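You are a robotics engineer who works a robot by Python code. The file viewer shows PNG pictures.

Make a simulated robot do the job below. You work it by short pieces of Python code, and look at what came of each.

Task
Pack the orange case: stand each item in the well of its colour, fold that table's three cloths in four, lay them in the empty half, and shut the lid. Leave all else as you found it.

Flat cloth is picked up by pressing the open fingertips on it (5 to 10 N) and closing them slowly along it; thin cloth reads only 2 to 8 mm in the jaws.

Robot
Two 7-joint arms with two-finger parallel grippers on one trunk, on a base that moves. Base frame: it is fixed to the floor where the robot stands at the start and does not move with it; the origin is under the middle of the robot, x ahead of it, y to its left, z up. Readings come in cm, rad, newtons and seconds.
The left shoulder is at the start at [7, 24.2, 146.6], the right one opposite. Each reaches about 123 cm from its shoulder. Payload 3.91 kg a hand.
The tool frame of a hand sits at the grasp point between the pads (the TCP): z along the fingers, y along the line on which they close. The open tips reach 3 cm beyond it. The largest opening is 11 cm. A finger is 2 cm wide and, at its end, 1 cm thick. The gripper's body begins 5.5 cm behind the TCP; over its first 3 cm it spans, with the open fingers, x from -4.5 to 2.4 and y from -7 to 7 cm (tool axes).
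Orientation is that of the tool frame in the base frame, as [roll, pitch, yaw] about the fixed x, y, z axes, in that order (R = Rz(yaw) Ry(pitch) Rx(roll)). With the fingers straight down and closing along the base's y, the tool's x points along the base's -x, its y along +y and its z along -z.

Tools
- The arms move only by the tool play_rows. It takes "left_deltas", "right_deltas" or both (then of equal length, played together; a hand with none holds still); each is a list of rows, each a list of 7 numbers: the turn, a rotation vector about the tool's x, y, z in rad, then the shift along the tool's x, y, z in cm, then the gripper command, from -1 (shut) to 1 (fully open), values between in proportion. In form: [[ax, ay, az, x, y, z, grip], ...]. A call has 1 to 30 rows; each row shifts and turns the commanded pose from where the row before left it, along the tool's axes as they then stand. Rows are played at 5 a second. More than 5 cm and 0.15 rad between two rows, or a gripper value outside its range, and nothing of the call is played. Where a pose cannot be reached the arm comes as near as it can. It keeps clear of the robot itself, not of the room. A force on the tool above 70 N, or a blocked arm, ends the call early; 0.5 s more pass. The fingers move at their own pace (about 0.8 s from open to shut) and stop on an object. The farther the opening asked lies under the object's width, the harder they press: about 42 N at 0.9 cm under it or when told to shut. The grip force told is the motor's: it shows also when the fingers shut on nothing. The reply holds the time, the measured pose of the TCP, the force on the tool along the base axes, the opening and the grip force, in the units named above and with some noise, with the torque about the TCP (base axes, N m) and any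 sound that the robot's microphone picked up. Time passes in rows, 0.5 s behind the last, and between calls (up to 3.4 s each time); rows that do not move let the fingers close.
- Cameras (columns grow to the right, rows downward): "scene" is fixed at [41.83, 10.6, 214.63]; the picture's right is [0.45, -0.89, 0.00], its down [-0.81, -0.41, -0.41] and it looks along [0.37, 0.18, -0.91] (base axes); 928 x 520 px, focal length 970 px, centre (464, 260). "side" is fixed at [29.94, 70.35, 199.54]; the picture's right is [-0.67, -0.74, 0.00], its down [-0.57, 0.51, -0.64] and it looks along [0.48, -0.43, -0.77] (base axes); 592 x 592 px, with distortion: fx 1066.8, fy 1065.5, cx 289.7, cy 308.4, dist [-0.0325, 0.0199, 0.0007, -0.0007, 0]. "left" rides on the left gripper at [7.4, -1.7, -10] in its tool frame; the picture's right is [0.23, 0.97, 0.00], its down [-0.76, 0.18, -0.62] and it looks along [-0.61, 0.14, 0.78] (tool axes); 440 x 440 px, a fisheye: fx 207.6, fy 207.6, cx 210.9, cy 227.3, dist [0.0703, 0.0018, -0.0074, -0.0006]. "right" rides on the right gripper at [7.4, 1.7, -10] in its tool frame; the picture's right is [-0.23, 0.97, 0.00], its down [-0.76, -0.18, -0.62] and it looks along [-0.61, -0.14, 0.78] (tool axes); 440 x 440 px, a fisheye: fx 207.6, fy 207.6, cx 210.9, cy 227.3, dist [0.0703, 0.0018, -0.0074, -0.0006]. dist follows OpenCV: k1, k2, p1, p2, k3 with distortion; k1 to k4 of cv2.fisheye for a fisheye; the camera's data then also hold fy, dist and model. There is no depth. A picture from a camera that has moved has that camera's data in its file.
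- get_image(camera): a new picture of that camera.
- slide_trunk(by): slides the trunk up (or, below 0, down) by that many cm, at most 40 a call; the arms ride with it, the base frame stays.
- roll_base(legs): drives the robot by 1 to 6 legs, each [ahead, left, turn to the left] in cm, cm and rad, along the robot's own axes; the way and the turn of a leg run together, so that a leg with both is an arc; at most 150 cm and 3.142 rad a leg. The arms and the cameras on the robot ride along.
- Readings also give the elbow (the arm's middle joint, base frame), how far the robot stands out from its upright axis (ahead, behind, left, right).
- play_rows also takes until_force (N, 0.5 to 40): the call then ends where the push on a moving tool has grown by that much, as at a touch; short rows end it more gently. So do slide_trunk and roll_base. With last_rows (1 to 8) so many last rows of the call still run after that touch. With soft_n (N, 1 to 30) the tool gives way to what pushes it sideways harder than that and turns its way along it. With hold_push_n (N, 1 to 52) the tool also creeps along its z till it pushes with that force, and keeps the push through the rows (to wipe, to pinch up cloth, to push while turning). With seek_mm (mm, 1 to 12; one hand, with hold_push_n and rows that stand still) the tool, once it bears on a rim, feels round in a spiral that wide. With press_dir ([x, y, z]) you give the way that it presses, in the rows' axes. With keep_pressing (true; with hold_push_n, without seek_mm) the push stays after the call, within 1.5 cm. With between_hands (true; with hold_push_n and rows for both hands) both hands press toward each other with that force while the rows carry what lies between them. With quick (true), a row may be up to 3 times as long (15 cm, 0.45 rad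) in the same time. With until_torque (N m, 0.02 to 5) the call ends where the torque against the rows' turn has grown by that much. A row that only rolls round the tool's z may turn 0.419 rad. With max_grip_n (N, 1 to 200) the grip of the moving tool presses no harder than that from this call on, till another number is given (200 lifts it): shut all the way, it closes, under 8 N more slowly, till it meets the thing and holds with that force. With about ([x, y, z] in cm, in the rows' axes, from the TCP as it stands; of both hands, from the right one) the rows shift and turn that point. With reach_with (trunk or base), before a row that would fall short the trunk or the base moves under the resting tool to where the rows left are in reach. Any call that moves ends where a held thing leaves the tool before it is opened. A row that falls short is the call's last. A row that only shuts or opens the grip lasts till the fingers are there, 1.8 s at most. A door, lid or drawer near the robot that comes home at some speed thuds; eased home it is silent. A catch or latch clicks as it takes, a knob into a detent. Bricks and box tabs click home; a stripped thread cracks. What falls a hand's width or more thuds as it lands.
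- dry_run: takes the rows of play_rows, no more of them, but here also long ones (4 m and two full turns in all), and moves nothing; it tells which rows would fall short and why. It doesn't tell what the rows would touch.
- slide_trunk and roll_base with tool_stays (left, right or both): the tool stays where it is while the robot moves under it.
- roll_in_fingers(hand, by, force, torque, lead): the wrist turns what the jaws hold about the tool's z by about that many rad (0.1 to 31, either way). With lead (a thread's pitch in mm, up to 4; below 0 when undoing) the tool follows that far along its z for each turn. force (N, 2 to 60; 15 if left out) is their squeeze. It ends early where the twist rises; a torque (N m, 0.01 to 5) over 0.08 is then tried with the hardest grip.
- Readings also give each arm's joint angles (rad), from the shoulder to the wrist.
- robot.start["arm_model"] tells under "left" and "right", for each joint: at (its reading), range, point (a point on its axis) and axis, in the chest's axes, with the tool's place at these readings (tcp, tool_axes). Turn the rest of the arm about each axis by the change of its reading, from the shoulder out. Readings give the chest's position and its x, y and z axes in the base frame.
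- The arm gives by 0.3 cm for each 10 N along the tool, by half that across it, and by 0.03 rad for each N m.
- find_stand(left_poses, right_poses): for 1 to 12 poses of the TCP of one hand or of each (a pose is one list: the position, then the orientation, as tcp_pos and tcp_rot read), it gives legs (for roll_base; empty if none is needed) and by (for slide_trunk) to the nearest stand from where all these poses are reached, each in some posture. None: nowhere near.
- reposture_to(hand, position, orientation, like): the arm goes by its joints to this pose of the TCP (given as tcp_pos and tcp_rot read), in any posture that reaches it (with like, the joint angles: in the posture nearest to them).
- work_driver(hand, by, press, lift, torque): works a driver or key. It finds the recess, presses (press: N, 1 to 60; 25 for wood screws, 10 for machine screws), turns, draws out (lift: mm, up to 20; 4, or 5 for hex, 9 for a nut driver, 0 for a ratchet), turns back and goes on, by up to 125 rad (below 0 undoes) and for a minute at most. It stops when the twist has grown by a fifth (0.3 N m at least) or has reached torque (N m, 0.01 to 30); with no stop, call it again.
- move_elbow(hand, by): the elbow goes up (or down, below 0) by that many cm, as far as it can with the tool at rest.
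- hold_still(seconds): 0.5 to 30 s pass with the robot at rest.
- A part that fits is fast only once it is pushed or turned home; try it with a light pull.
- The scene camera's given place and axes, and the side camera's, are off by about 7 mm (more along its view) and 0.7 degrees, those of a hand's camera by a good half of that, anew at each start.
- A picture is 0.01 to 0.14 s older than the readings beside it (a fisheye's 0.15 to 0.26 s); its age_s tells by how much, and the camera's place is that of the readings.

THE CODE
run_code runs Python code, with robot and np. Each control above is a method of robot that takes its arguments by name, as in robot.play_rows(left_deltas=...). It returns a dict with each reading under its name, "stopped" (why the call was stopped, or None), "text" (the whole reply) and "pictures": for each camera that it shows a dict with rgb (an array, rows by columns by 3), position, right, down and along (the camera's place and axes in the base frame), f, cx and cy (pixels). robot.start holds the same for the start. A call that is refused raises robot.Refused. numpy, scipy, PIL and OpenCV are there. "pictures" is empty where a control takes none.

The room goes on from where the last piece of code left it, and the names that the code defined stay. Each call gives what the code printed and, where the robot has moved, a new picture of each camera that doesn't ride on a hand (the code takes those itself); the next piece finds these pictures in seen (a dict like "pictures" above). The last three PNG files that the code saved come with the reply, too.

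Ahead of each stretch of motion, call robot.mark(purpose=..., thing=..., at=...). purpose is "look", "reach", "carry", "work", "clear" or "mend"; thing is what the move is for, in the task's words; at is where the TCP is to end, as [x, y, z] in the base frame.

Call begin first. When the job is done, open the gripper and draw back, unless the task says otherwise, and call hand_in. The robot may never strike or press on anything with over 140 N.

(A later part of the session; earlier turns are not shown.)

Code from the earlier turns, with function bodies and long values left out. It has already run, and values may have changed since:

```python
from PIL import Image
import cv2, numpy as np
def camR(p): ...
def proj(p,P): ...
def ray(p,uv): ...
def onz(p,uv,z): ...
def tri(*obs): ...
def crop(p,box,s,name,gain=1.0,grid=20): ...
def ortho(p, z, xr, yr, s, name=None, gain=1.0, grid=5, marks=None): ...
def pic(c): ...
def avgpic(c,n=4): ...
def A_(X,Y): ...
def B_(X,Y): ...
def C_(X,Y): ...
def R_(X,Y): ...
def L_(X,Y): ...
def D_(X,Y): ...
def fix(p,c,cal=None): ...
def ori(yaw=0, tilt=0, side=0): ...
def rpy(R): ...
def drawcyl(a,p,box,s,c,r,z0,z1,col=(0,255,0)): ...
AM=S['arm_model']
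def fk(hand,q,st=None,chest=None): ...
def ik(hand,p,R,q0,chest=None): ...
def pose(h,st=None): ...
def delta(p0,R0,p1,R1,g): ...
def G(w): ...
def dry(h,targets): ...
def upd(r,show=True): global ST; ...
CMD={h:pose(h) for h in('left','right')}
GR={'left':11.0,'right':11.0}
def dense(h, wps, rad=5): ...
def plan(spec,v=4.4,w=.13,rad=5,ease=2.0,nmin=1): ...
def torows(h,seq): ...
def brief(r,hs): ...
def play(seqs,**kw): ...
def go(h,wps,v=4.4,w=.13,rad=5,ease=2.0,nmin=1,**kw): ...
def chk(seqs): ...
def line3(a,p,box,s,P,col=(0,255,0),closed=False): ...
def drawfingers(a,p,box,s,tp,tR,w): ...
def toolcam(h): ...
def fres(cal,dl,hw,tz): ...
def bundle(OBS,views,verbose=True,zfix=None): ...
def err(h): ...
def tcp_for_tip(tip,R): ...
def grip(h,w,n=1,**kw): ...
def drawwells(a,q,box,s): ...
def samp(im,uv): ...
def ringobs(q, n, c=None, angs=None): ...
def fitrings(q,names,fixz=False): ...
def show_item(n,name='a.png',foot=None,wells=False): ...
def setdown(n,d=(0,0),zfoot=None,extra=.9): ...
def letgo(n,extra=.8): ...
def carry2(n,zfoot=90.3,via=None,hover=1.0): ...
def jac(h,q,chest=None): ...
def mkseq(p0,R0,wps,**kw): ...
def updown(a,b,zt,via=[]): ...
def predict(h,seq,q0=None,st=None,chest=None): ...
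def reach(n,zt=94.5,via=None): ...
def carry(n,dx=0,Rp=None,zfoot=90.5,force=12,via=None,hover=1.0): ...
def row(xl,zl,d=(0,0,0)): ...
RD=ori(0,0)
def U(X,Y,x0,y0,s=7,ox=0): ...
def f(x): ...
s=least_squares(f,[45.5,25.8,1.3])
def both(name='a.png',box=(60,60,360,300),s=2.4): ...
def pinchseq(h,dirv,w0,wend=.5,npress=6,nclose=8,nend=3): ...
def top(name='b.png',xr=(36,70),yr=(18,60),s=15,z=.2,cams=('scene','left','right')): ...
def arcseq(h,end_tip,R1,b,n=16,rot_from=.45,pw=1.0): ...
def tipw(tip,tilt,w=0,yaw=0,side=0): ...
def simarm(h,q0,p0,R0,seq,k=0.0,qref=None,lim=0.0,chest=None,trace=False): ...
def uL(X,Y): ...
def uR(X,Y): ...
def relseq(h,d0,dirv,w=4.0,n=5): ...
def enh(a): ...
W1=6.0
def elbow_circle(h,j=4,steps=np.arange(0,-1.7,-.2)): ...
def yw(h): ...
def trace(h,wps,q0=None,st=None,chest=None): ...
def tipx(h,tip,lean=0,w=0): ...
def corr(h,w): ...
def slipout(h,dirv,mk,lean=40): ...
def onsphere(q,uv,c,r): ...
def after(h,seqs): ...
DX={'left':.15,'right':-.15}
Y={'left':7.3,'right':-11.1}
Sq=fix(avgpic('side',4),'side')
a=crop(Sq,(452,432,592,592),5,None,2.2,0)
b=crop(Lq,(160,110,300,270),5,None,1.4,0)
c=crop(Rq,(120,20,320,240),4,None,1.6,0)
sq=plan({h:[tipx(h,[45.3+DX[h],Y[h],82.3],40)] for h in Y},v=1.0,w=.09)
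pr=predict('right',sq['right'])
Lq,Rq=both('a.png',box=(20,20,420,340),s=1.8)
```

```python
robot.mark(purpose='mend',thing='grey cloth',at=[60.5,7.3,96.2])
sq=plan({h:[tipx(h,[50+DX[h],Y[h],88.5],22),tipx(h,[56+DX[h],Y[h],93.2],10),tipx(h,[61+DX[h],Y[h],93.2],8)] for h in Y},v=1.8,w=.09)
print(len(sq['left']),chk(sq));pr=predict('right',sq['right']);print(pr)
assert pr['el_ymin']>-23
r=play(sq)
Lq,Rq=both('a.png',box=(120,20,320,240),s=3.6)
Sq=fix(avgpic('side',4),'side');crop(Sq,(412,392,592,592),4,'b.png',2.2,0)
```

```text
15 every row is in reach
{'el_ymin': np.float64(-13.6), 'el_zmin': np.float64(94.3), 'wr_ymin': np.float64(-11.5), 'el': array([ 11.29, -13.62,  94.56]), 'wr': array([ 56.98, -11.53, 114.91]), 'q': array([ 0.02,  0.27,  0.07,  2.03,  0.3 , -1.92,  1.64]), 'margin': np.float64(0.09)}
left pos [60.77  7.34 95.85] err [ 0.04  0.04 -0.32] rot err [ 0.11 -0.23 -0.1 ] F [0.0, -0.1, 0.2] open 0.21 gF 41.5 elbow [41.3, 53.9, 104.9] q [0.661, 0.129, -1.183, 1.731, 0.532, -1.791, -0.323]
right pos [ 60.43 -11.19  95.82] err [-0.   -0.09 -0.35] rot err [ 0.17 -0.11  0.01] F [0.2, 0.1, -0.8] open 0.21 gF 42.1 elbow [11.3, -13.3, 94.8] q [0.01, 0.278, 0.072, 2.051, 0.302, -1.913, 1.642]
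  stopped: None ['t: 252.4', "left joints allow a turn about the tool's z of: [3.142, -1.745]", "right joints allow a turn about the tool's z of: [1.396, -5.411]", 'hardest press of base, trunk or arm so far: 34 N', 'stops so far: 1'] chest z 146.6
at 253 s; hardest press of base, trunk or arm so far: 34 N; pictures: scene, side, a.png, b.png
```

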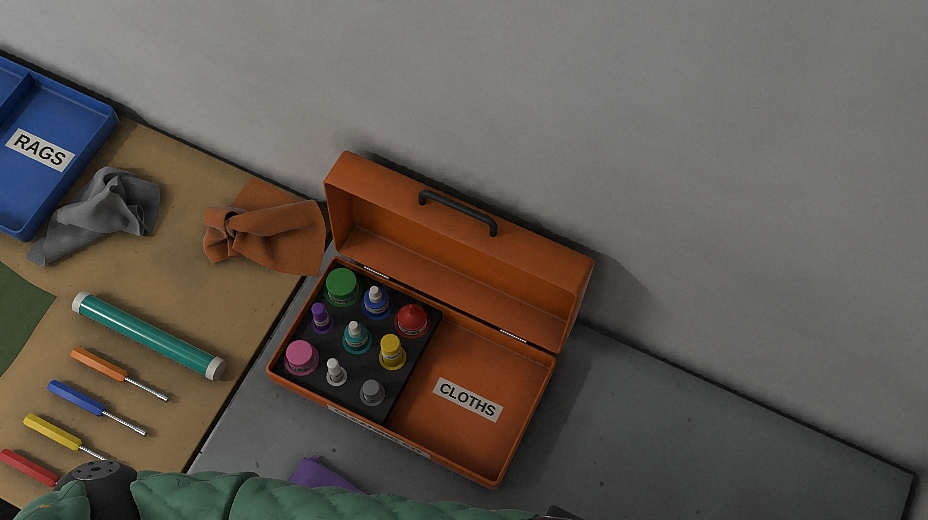

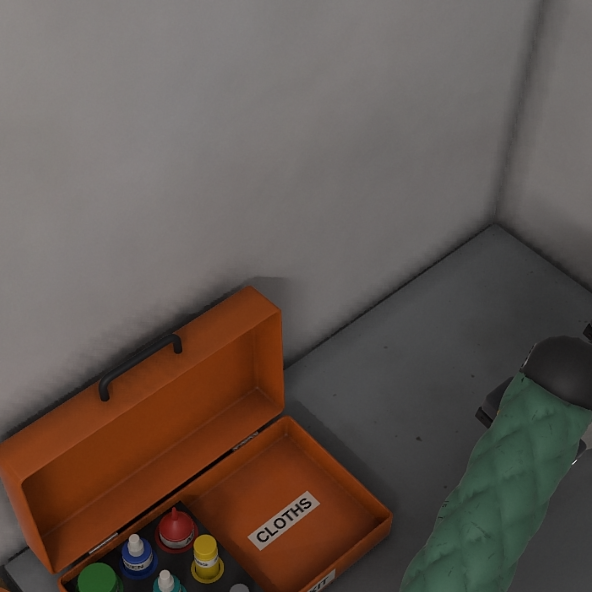

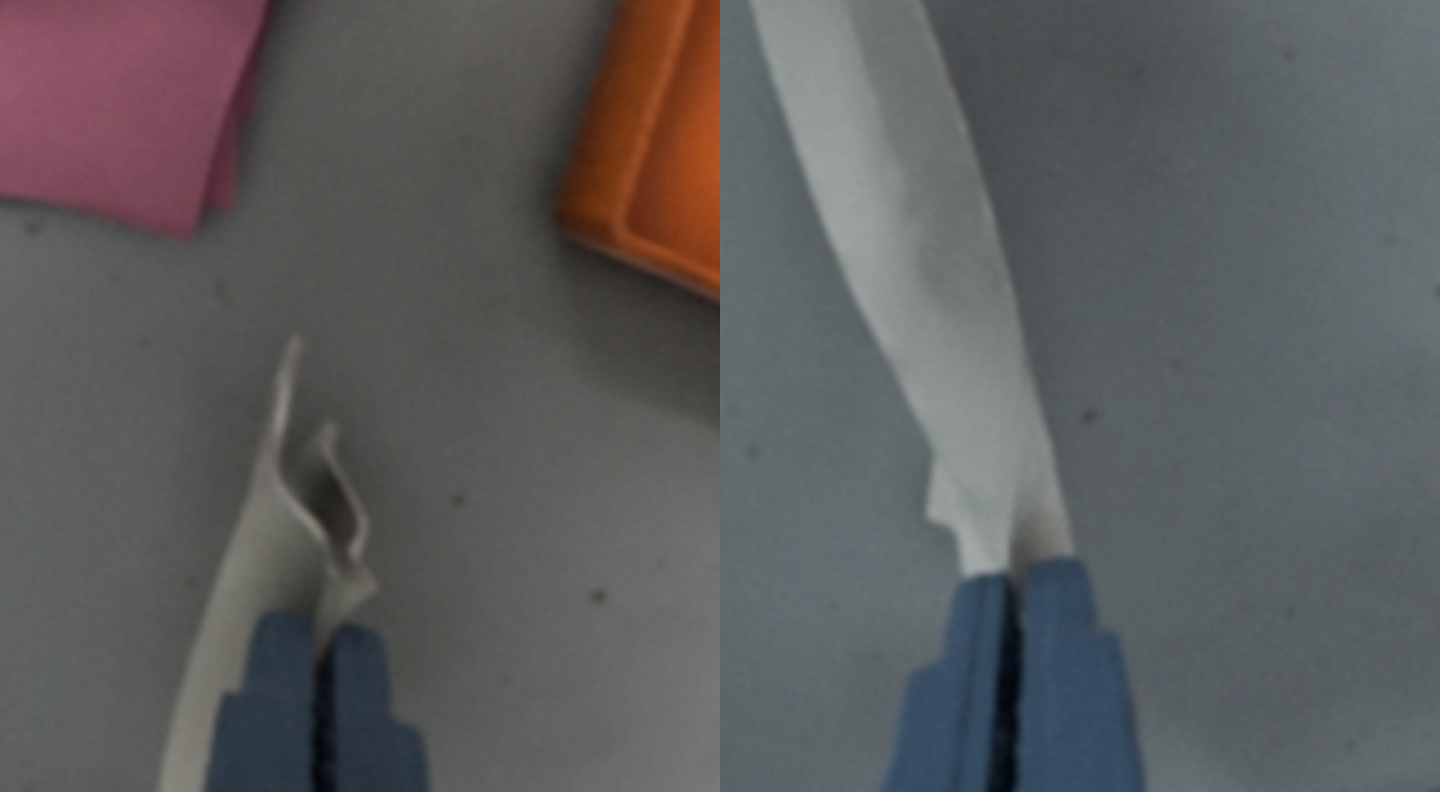

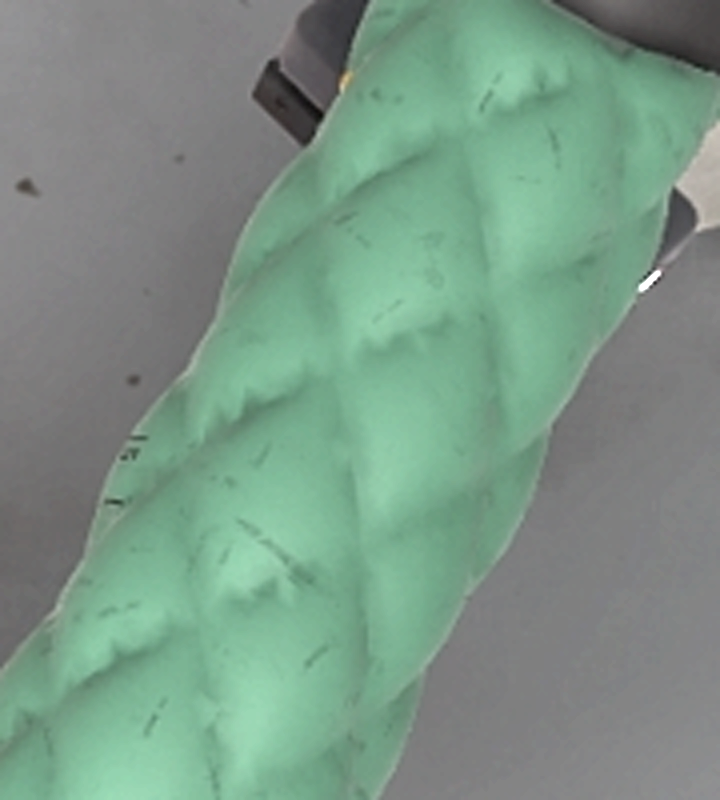

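```python
robot.mark(purpose='work',thing='grey cloth',at=[47.5,7.3,84.5])
wl=[tipx('left',[60.6,Y['left'],92.0],48),tipx('left',[59.4,Y['left'],90.2],52),tipx('left',[53.4,Y['left'],84.4],52),tipx('left',[49.2,Y['left'],82.3],48)]
wr=[tipx('right',[61.2,Y['right'],92.6],4),tipx('right',[60.2,Y['right'],90.9],4),tipx('right',[53.6,Y['right'],84.5],12),tipx('right',[49.1,Y['right'],82.2],36)]
sq=plan({'left':wl,'right':wr},v=1.6,w=.12,rad=2)
print(len(sq['left']),chk(sq));pr=predict('right',sq['right']);print(pr);print(predict('left',sq['left']))
assert pr['el_ymin']>-23
r=play(sq)
Lq,Rq=both('a.png',box=(20,20,420,340),s=1.8)
top('b.png',xr=(34,70),yr=(-20,20),s=15,cams=('left','right','side'))
```

```text
20 every row is in reach
{'el_ymin': np.float64(-14.0), 'el_zmin': np.float64(94.3), 'wr_ymin': np.float64(-11.7), 'el': array([-14.83,  -9.32,  97.86]), 'wr': array([ 35.13, -11.7 ,  99.94]), 'q': array([-0.49,  0.18,  0.16,  2.15,  0.26, -1.05,  1.54]), 'margin': np.float64(0.04)}
{'el_ymin': np.float64(53.5), 'el_zmin': np.float64(100.2), 'wr_ymin': np.float64(6.8), 'el': array([ 33.31,  56.84, 100.2 ]), 'wr': array([31.86,  6.91, 96.99]), 'q': array([ 0.52,  0.2 , -1.63,  1.81, -0.34, -1.62,  0.04]), 'margin': np.float64(0.23)}
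left pos [46.97  7.43 83.95] err [-0.    0.13 -0.36] rot err [ 0.23 -0.22  0.01] F [0.2, -0.2, 0.1] open 0.24 gF 41.8 elbow [33.3, 57.5, 99.9] q [0.517, 0.201, -1.618, 1.803, -0.339, -1.614, 0.031]
right pos [ 47.36 -11.15  84.29] err [ 0.02 -0.05 -0.34] rot err [ 0.17 -0.02 -0.1 ] F [0.4, -1.1, -1.0] open 0.21 gF 42.2 elbow [-14.2, -8.7, 97.9] q [-0.478, 0.185, 0.157, 2.145, 0.255, -1.052, 1.541]
  stopped: None ['t: 257.5', "left joints allow a turn about the tool's z of: [4.014, -2.967]", "right joints allow a turn about the tool's z of: [0.524, -6.283]", 'hardest press of base, trunk or arm so far: 34 N', 'stops so far: 1'] chest z 146.59
at 257 s; hardest press of base, trunk or arm so far: 34 N; pictures: scene, side, a.png, b.png
```

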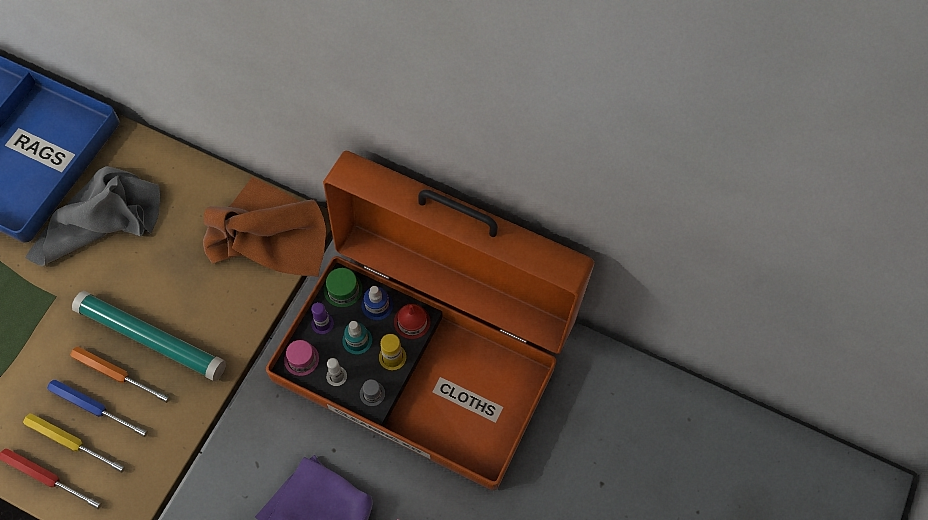

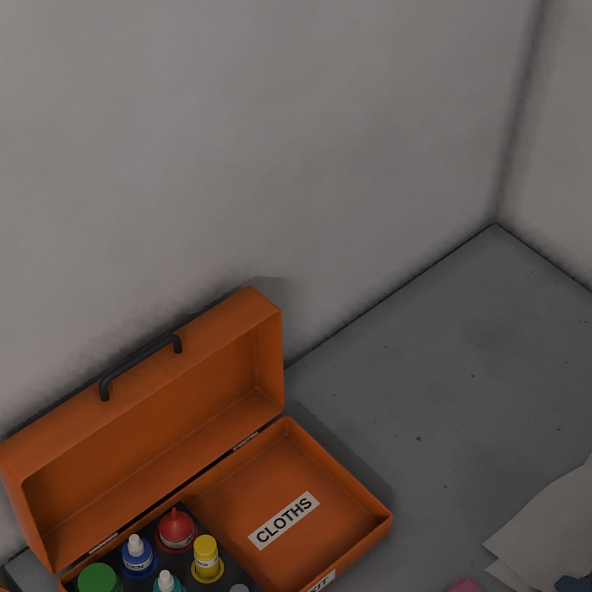

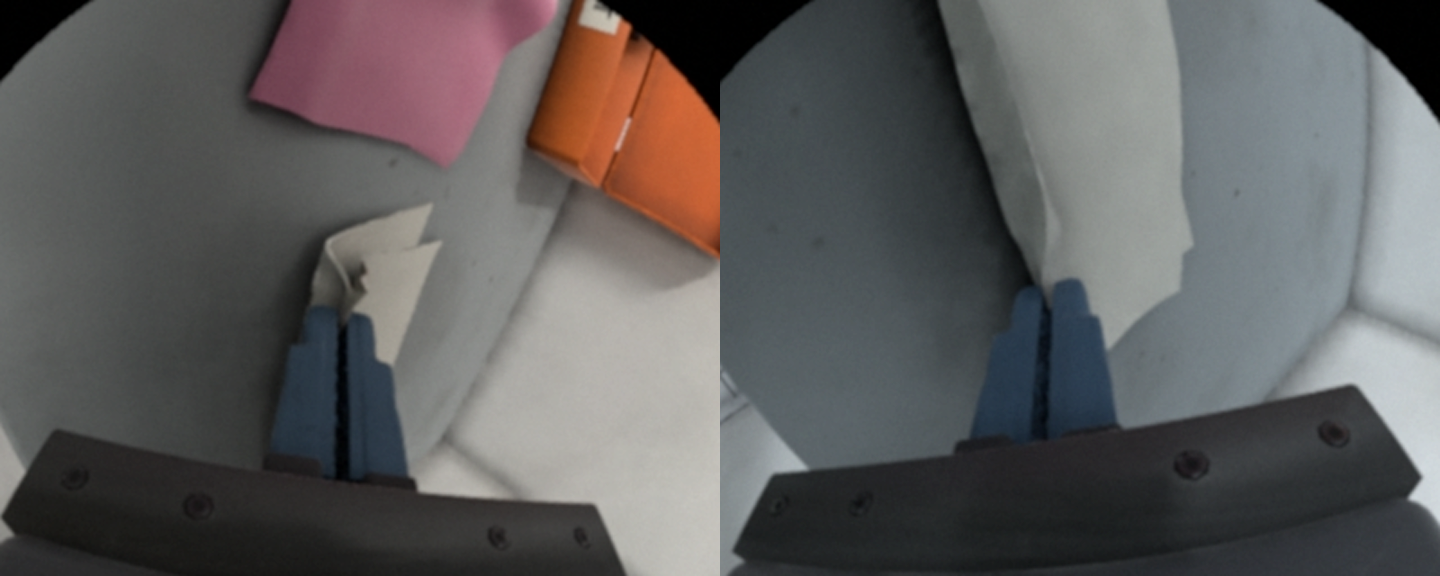

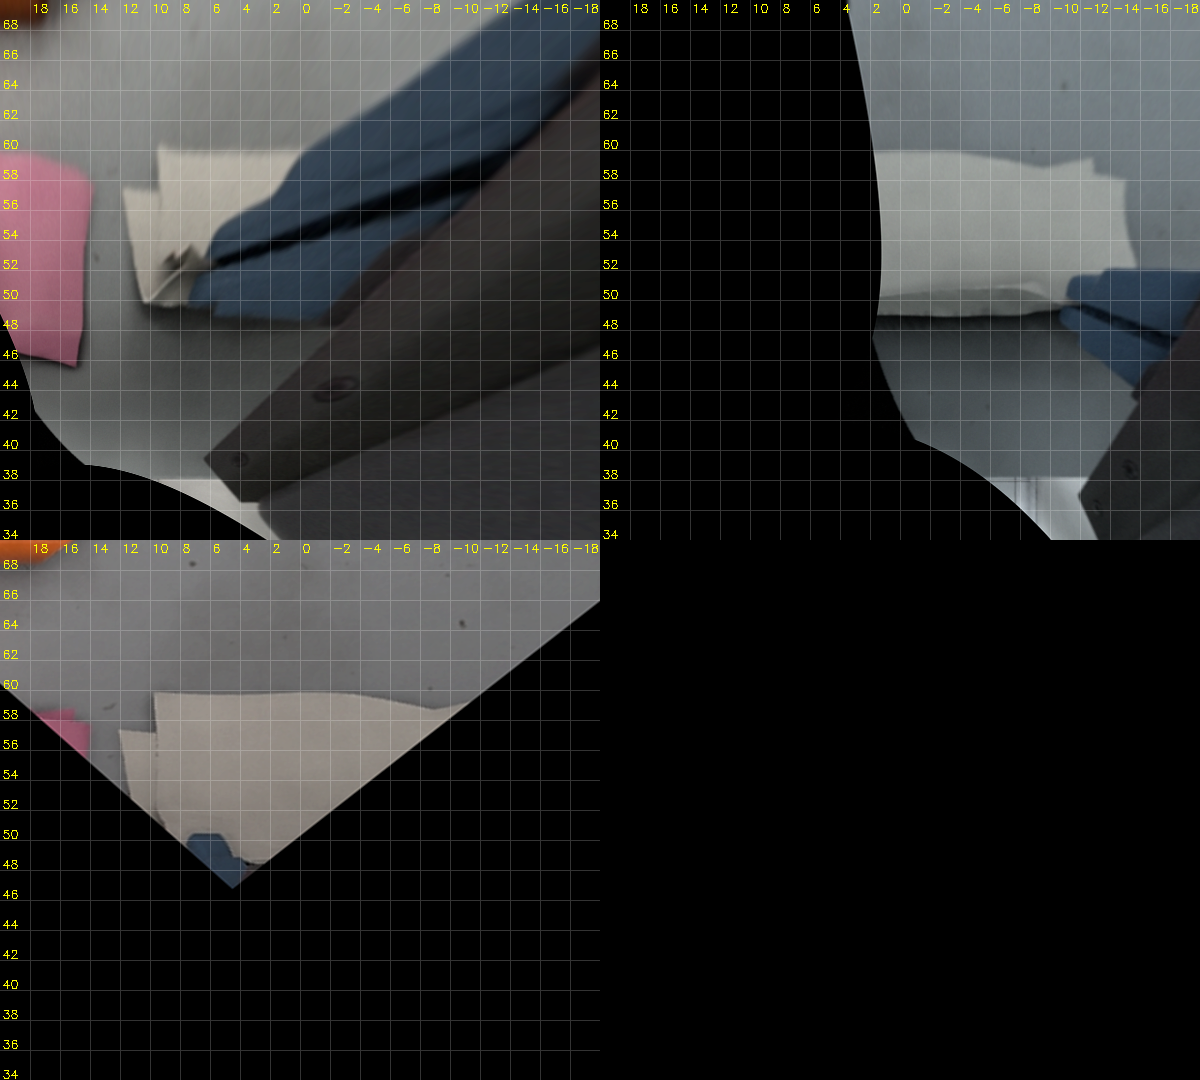

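```python
robot.mark(purpose='clear',thing='grey cloth',at=[43.5,7.3,90.5])
sq={'left':slipout('left',[-1,0,0],lambda t,l,w:tipx('left',t,l,w),lean=48),'right':slipout('right',[-1,0,0],lambda t,l,w:tipx('right',t,l,w),lean=36)}
print(chk(sq));pr=predict('right',sq['right']);print(pr)
assert pr['el_ymin']>-23
r=play(sq)
Lq,Rq=both('a.png',box=(20,20,420,340),s=1.8)
top('b.png',xr=(34,70),yr=(-20,20),s=15,cams=('left','right','side'))
```

```text
every row is in reach
{'el_ymin': np.float64(-12.4), 'el_zmin': np.float64(97.4), 'wr_ymin': np.float64(-11.6), 'el': array([-12.32, -12.43,  97.41]), 'wr': array([ 36.53, -11.63, 108.35]), 'q': array([-0.44,  0.24,  0.16,  2.28,  0.29, -1.5 ,  1.61]), 'margin': np.float64(0.23)}
left pos [43.35  7.38 90.06] err [-0.06  0.08 -0.28] rot err [-0.   -0.12 -0.1 ] F [0.2, -0.1, 0.0] open 3.04 gF 0.0 elbow [32.5, 57.2, 99.3] q [0.49, 0.195, -1.496, 1.963, -0.061, -1.759, -0.086]
right pos [ 43.88 -11.18  90.25] err [ 0.01 -0.08 -0.27] rot err [ 0.4  0.2 -0.1] F [0.4, -0.3, -0.8] open 3.01 gF 0.0 elbow [-11.9, -11.9, 97.7] q [-0.44, 0.246, 0.164, 2.283, 0.291, -1.508, 1.614]
  stopped: None ['t: 259.6', "left joints allow a turn about the tool's z of: [4.014, -2.443]", "right joints allow a turn about the tool's z of: [0.698, -5.76]", 'hardest press of base, trunk or arm so far: 34 N', 'stops so far: 1'] chest z 146.52
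at 260 s; hardest press of base, trunk or arm so far: 34 N; pictures: scene, side, a.png, b.png
```

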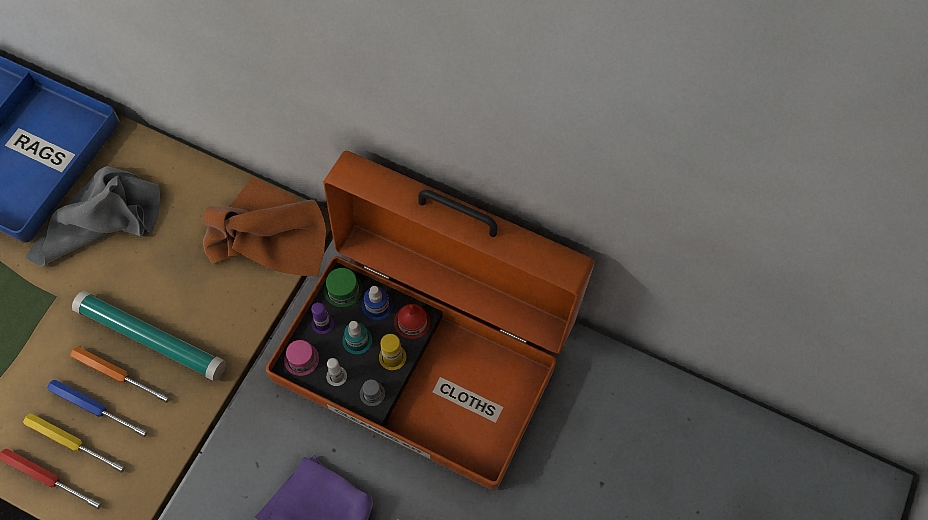

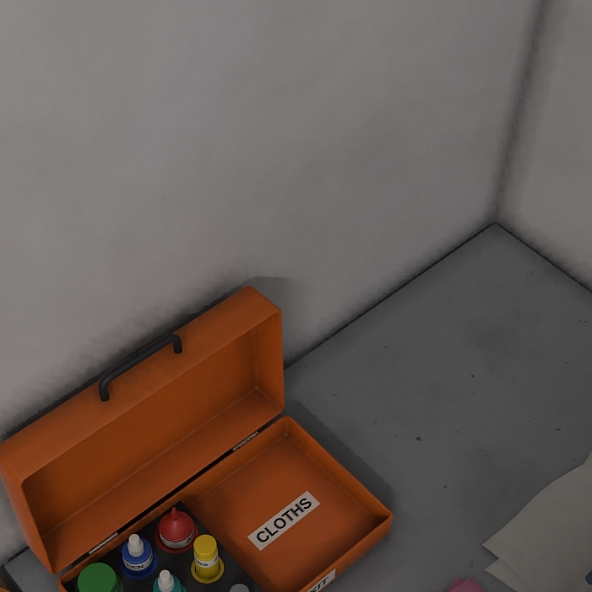

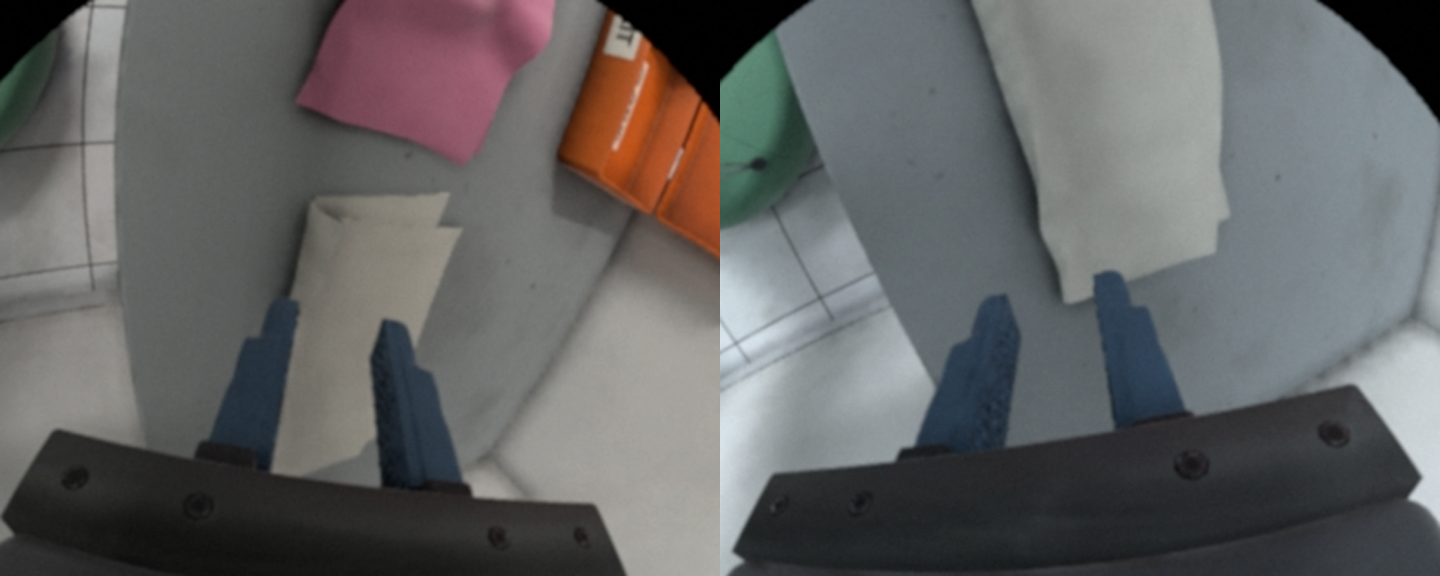

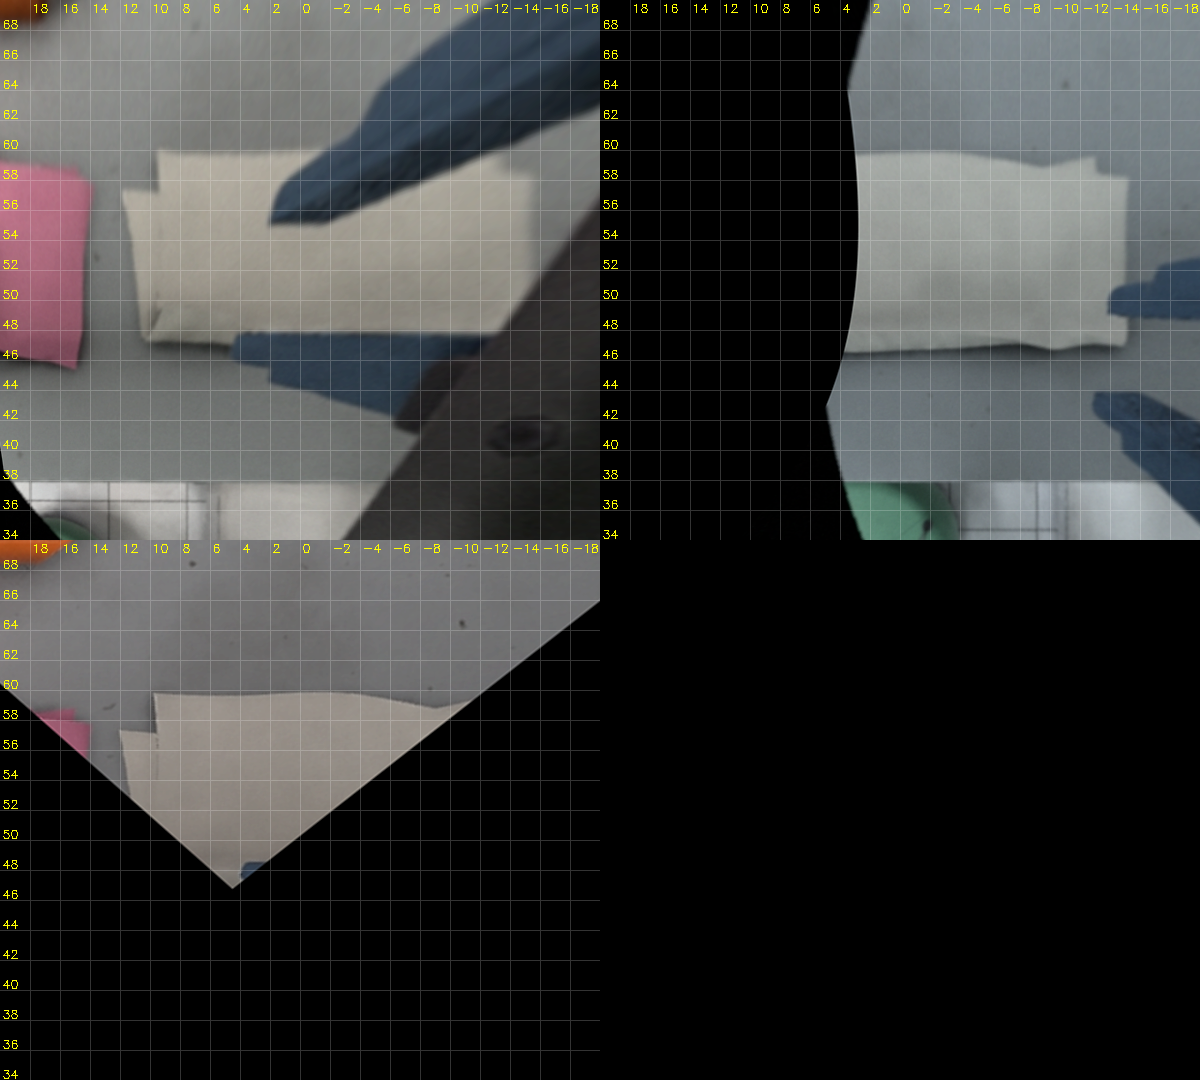

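```python
print(AM['left']['range'],AM['right']['range'])
G=np.array([53.2,-1.9])
spec={'right':[tipx('right',[40,-14,91],26,4),tipx('right',[35,-17,94],32,6),tipx('right',[33,-18,95],34,7)],
      'left':[tipw([49,4,87.5],0,4.5,yaw=-55,side=14),tipw([G[0],G[1],85.0],0,W1,yaw=-4,side=0),tipw([G[0],G[1],81.0],0,W1)]}
sq=plan(spec,v=3,w=.13,rad=2.5)
print(len(sq['left']));print(chk(sq))
for h in sq: print(h,predict(h,sq[h]))
def chain(h,prev,wps,**kw):
    old=CMD[h];g=GR[h];CMD[h]=prev[-1][:2];GR[h]=prev[-1][2]
    try: return plan({h:wps},**kw)[h]
    finally: CMD[h]=old;GR[h]=g
s=sq['left']
for wps in ([tipw([G[0],G[1],93.5],0,0)],[tipw([60,8,97],5,0),tipw([77,31,97],5,0,side=10),tipw([78.2,33,93],0,0,side=18)],[tipw([78.2,32.6,91.2],0,0,side=20),tipw([78.2,29.8,89],0,0,side=25),tipw([78.2,26,85.6],0,0,side=33),tipw([78.2,23.2,82.8],0,0,side=40)]):
    s=s+chain('left',s,wps,v=3);print(predict('left',s))
print(chk({'left':s}))
```

```text
[[-1.15192, 2.96706], [-0.40143, 2.56563], [-2.56563, 2.56563], [0.03491, 2.51327], [-2.86234, 2.86234], [-2.00713, 2.00713], [-3.00197, 3.00197]] [[-1.15192, 2.96706], [-0.40143, 2.56563], [-2.56563, 2.56563], [0.03491, 2.51327], [-2.86234, 2.86234], [-2.00713, 2.00713], [-3.00197, 3.00197]]
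16
Traceback (most recent call last):
  File "code107", line 6, in <module>
    print(len(sq['left']));print(chk(sq))
                                 ~~~^^^^
  File "code8", line 55, in chk
    return robot.dry_run(**{h+'_deltas':torows(h,s[::-1][::k][::-1]) for h,s in seqs.items()})['text']
                                        ~~~~~~^^^^^^^^^^^^^^^^^^^^^^
  File "code8", line 33, in torows
    for p1,R1,w in seq: rows.append(delta(p,R,p1,R1,G(w)));p,R=p1,R1
                                                    ~^^^
TypeError: 'numpy.ndarray' object is not callable
at 260 s; hardest press of base, trunk or arm so far: 34 N; pictures: none, as the robot has not moved
```

```python
def G(w): return float(np.clip(w/5.5-1,-1,1))
GP=np.array([53.2,-1.9])
print(len(sq['left']));print(chk(sq))
for h in sq: print(h,predict(h,sq[h]))
def chain(h,prev,wps,**kw):
    old=CMD[h];g=GR[h];CMD[h]=prev[-1][:2];GR[h]=prev[-1][2]
    try: return plan({h:wps},**kw)[h]
    finally: CMD[h]=old;GR[h]=g
s=sq['left']
for wps in ([tipw([GP[0],GP[1],93.5],0,0)],[tipw([60,8,97],5,0),tipw([77,31,97],5,0,side=10),tipw([78.2,33,93],0,0,side=18)],[tipw([78.2,32.6,91.2],0,0,side=20),tipw([78.2,29.8,89],0,0,side=25),tipw([78.2,26,85.6],0,0,side=33),tipw([78.2,23.2,82.8],0,0,side=40)]):
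    s=s+chain('left',s,wps,v=3);print(predict('left',s))
print(chk({'left':s[:16:3]+s[16:]}))
```

```text
16
every row is in reach
right {'el_ymin': np.float64(-13.1), 'el_zmin': np.float64(97.6), 'wr_ymin': np.float64(-18.6), 'el': array([-29.64, -12.43, 108.15]), 'wr': array([ 19.78, -18.6 , 113.19]), 'q': array([-0.82,  0.22,  0.46,  2.48,  0.54, -1.14,  1.48]), 'margin': np.float64(0.03)}
left {'el_ymin': np.float64(34.6), 'el_zmin': np.float64(96.1), 'wr_ymin': np.float64(-2.3), 'el': array([19.02, 34.63, 96.18]), 'wr': array([ 52.12,  -2.29, 103.08]), 'q': array([ 0.19, -0.23, -0.82,  1.48, -0.02, -1.78,  0.84]), 'margin': np.float64(0.07)}
{'el_ymin': np.float64(30.4), 'el_zmin': np.float64(96.1), 'wr_ymin': np.float64(-2.3), 'el': array([18.72, 30.36, 97.55]), 'wr': array([ 52.11,  -2.29, 115.57]), 'q': array([ 0.19, -0.32, -0.76,  1.66, -0.1 , -2.01,  0.76]), 'margin': np.float64(0.0)}
{'el_ymin': np.float64(29.5), 'el_zmin': np.float64(96.1), 'wr_ymin': np.float64(-2.3), 'el': array([31.4 , 40.27, 99.6 ]), 'wr': array([ 77.12,  25.81, 113.98]), 'q': array([ 0.42, -0.16, -0.27,  1.49, -0.36, -2.  ,  0.17]), 'margin': np.float64(0.0)}
{'el_ymin': np.float64(29.5), 'el_zmin': np.float64(96.1), 'wr_ymin': np.float64(-2.3), 'el': array([ 34.19,  34.18, 102.84]), 'wr': array([77.15,  8.68, 99.69]), 'q': array([ 0.5 , -0.26, -0.48,  1.02, -0.61, -1.91,  0.42]), 'margin': np.float64(0.0)}
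every row is in reach
at 260 s; hardest press of base, trunk or arm so far: 34 N; pictures: scene, side
```

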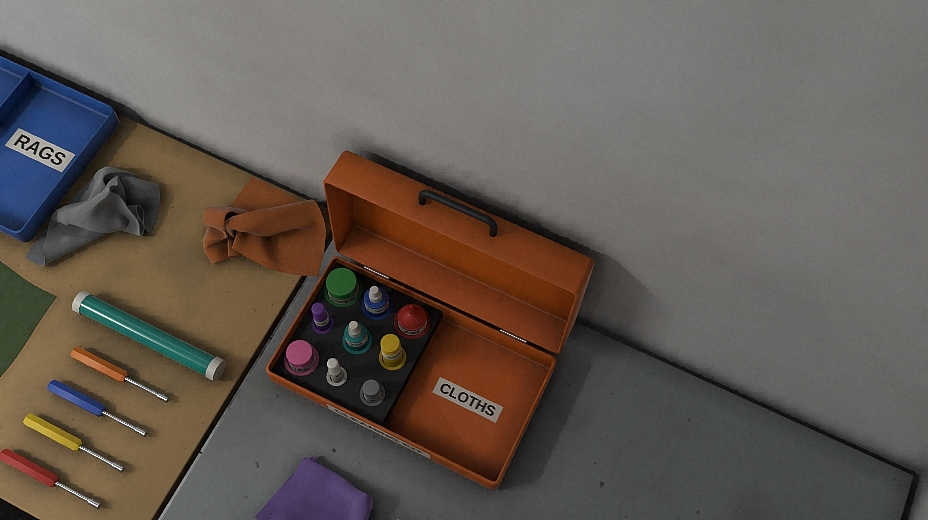

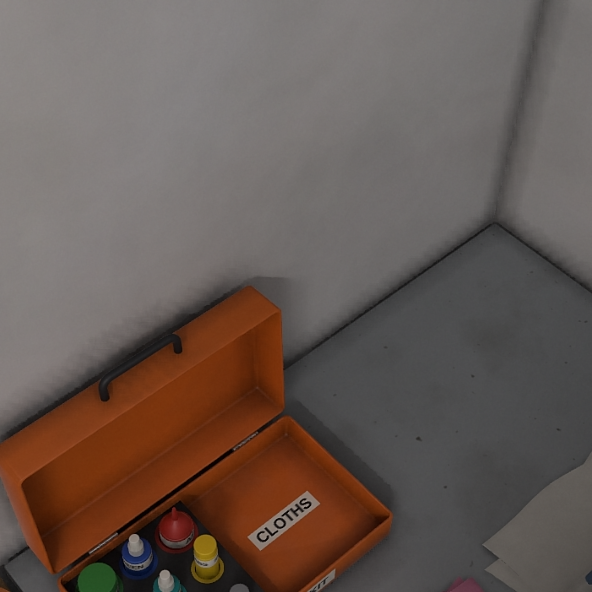

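```python
spec={'right':[tipx('right',[41,-15,90.5],24,4),tipx('right',[38,-19,92],28,6),tipx('right',[37,-20,92.5],29,7)],
      'left':[tipw([49,4,87.5],0,4.5,yaw=-55,side=14),tipw([GP[0],GP[1],85.0],0,W1,yaw=-4,side=0),tipw([GP[0],GP[1],81.2],0,W1)]}
sq=plan(spec,v=3,w=.13,rad=2.5)
t=chk(sq);print(t);pr=predict('right',sq['right']);print(pr)
assert pr['el_ymin']>-23 and 'every row' in t
robot.mark(purpose='reach',thing='grey cloth',at=[GP[0],GP[1],84.2])
r=play(sq)
Lq,Rq=both('a.png',box=(20,20,420,340),s=1.8)
top('b.png',xr=(34,70),yr=(-20,20),s=15,cams=('left','right'))
```

```text
every row is in reach
{'el_ymin': np.float64(-15.0), 'el_zmin': np.float64(97.6), 'wr_ymin': np.float64(-20.6), 'el': array([-23.77, -14.97, 104.25]), 'wr': array([ 25.41, -20.61, 111.7 ]), 'q': array([-0.69,  0.27,  0.43,  2.39,  0.53, -1.28,  1.49]), 'margin': np.float64(0.12)}
right pos [ 35.57 -20.07  94.78] err [ 0.02 -0.07 -0.34] rot err [ 0.29 -0.03  0.01] F [0.2, -0.6, -1.1] open 7.03 gF 0.1 elbow [-23.2, -13.8, 104.5] q [-0.686, 0.264, 0.431, 2.389, 0.52, -1.276, 1.484]
left pos [53.17 -1.78 83.88] err [-0.03  0.12 -0.32] rot err [-0.09  0.17 -0.09] F [0.1, 0.1, 0.6] open 6.02 gF 0.1 elbow [27.6, 41.4, 97.4] q [0.36, -0.106, -1.023, 1.485, 0.258, -1.754, 1.054]
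  stopped: None ['t: 263.4', "left joints allow a turn about the tool's z of: [4.712, 0.0]", "right joints allow a turn about the tool's z of: [0.873, -5.76]", 'hardest press of base, trunk or arm so far: 34 N', 'stops so far: 1'] chest z 146.62
at 263 s; hardest press of base, trunk or arm so far: 34 N; pictures: scene, side, a.png, b.png
```

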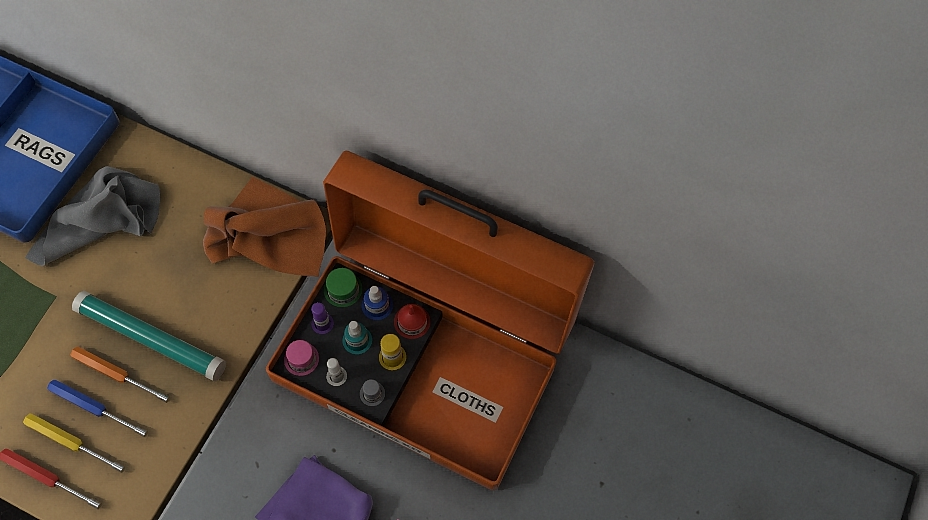

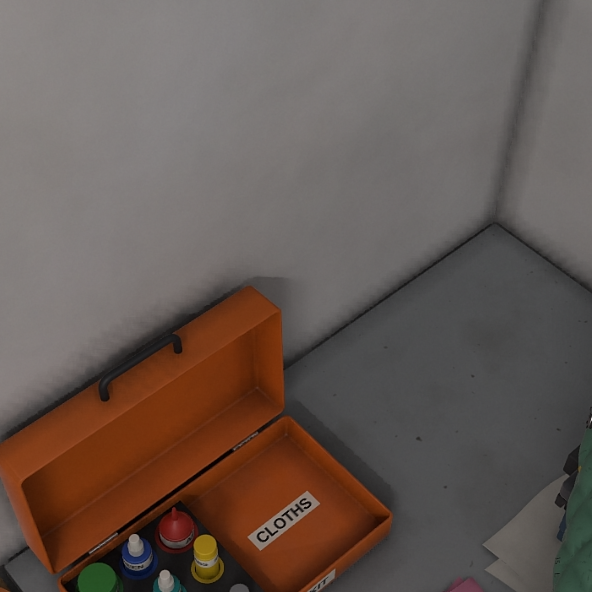

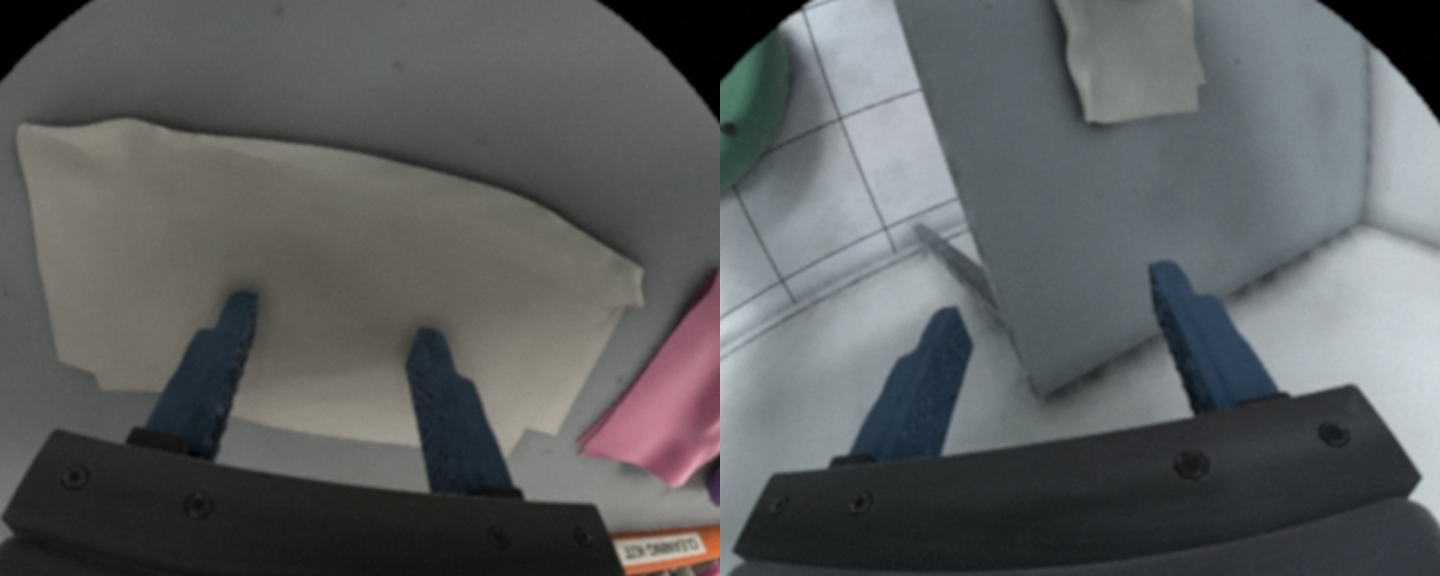

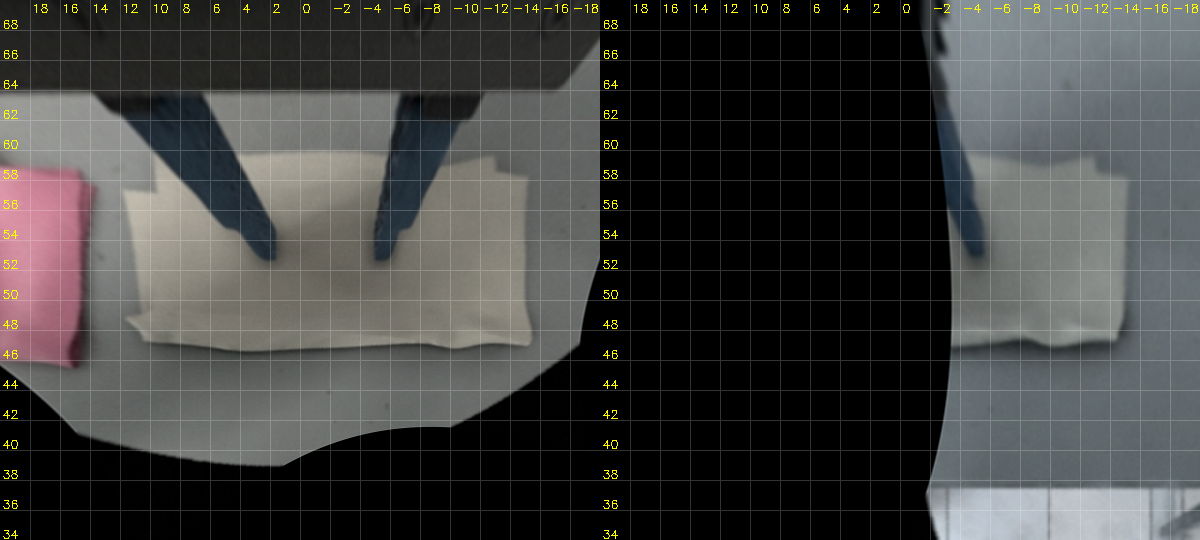

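```python
robot.mark(purpose='work',thing='grey cloth',at=[GP[0],GP[1],83.2])
r=play({'left':pinchseq('left',[0,0,0],W1,wend=1.5,npress=4,nclose=5,nend=2)},hold_push_n=8)
CMD['left']=(CMD['left'][0],RD)
Lq,Rq=both('a.png',box=(20,20,420,340),s=1.8)
top('b.png',xr=(34,70),yr=(-20,20),s=15,cams=('left','right'))
```

```text
left pos [53.19 -1.82 83.18] err [-0.01  0.08 -1.02] rot err [-0.02 -0.11 -0.21] F [1.2, 0.1, 7.9] open 0.32 gF 42.2 elbow [27.4, 41.3, 97.3] q [0.358, -0.108, -1.026, 1.471, 0.25, -1.74, 1.051]
  stopped: None ['t: 267.2', "left joints allow a turn about the tool's z of: [4.712, 0.0]", 'hardest press of base, trunk or arm so far: 34 N', 'stops so far: 1'] chest z 146.63
at 267 s; hardest press of base, trunk or arm so far: 34 N; pictures: scene, side, a.png, b.png
```

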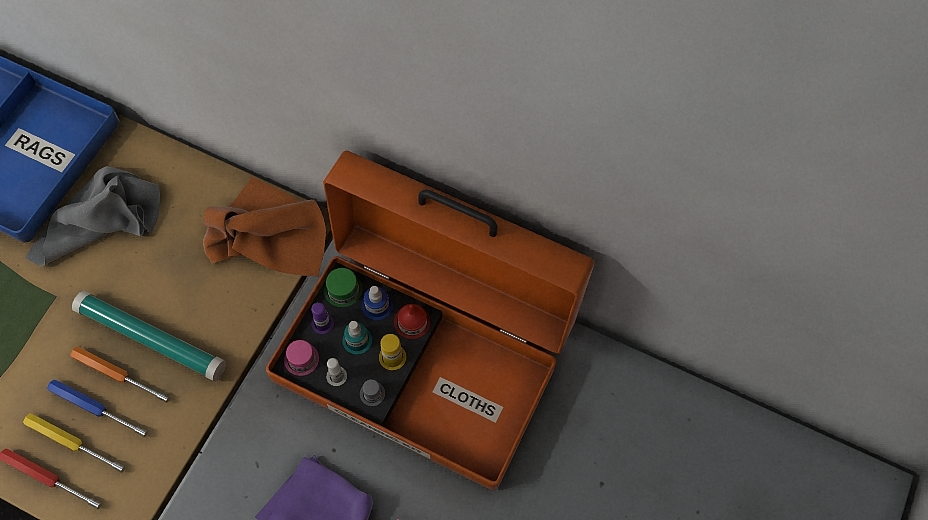

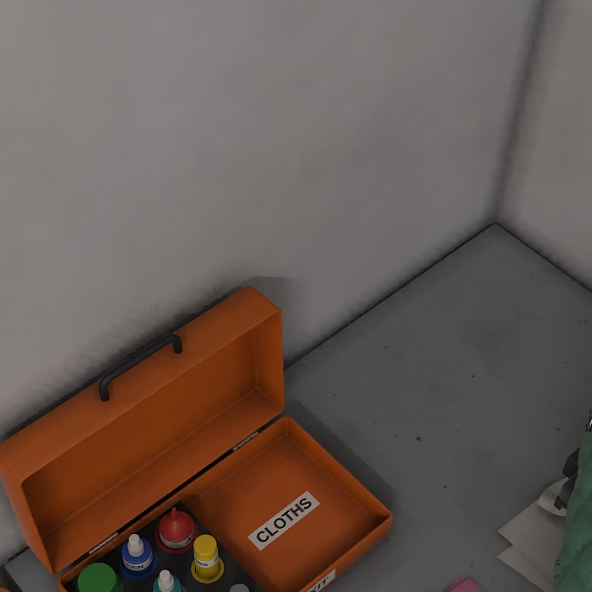

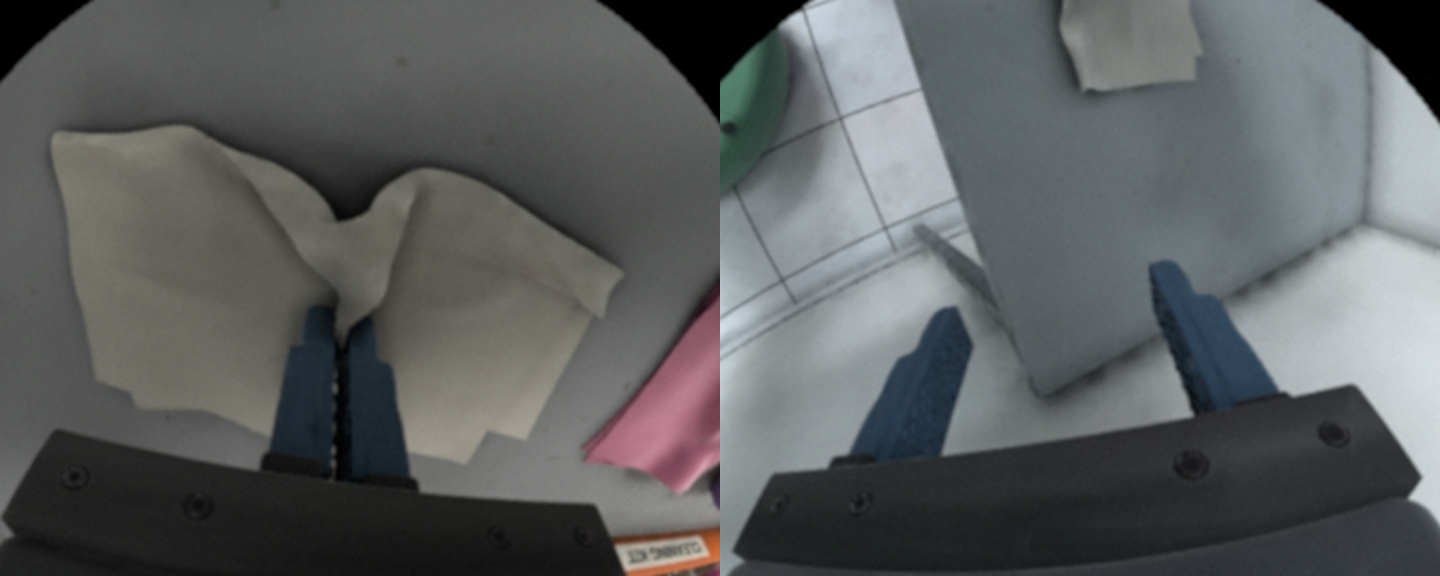

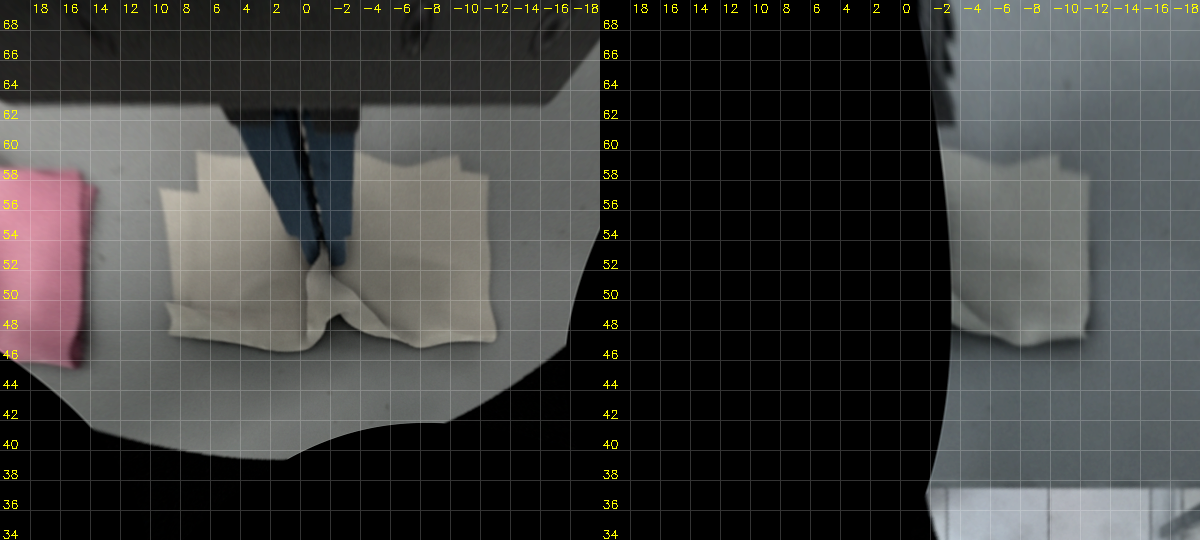

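```python
robot.mark(purpose='work',thing='grey cloth',at=[54,-1,99])
sq=plan({'left':[tipw([GP[0],GP[1],91],0,0),tipw([GP[0]+1,GP[1]+1,96],3,0)]},v=1.8,w=.09)
t=chk(sq);print(t);print(predict('left',sq['left']))
r=play(sq)
Lq,Rq=both('a.png',box=(20,0,420,320),s=1.8)
Sq=fix(avgpic('side',4),'side');crop(Sq,(412,392,592,592),4,'b.png',2.2,0)
```

```text
every row is in reach
{'el_ymin': np.float64(39.6), 'el_zmin': np.float64(97.6), 'wr_ymin': np.float64(-2.3), 'el': array([30.58, 39.72, 99.5 ]), 'wr': array([ 52.14,  -1.33, 118.37]), 'q': array([ 0.43, -0.13, -0.99,  1.7 ,  0.27, -2.  ,  1.08]), 'margin': np.float64(0.01)}
left pos [54.02 -0.95 98.69] err [-0.02 -0.05 -0.31] rot err [ 0.32  0.19 -0.08] F [-0.1, 0.0, 0.3] open 0.32 gF 41.9 elbow [30.9, 40.3, 99.1] q [0.428, -0.129, -0.984, 1.702, 0.265, -2.007, 1.082]
  stopped: None ['t: 269.9', "left joints allow a turn about the tool's z of: [4.712, 0.0]", 'hardest press of base, trunk or arm so far: 34 N', 'stops so far: 1'] chest z 146.6
at 271 s; hardest press of base, trunk or arm so far: 34 N; pictures: scene, side, a.png, b.png
```

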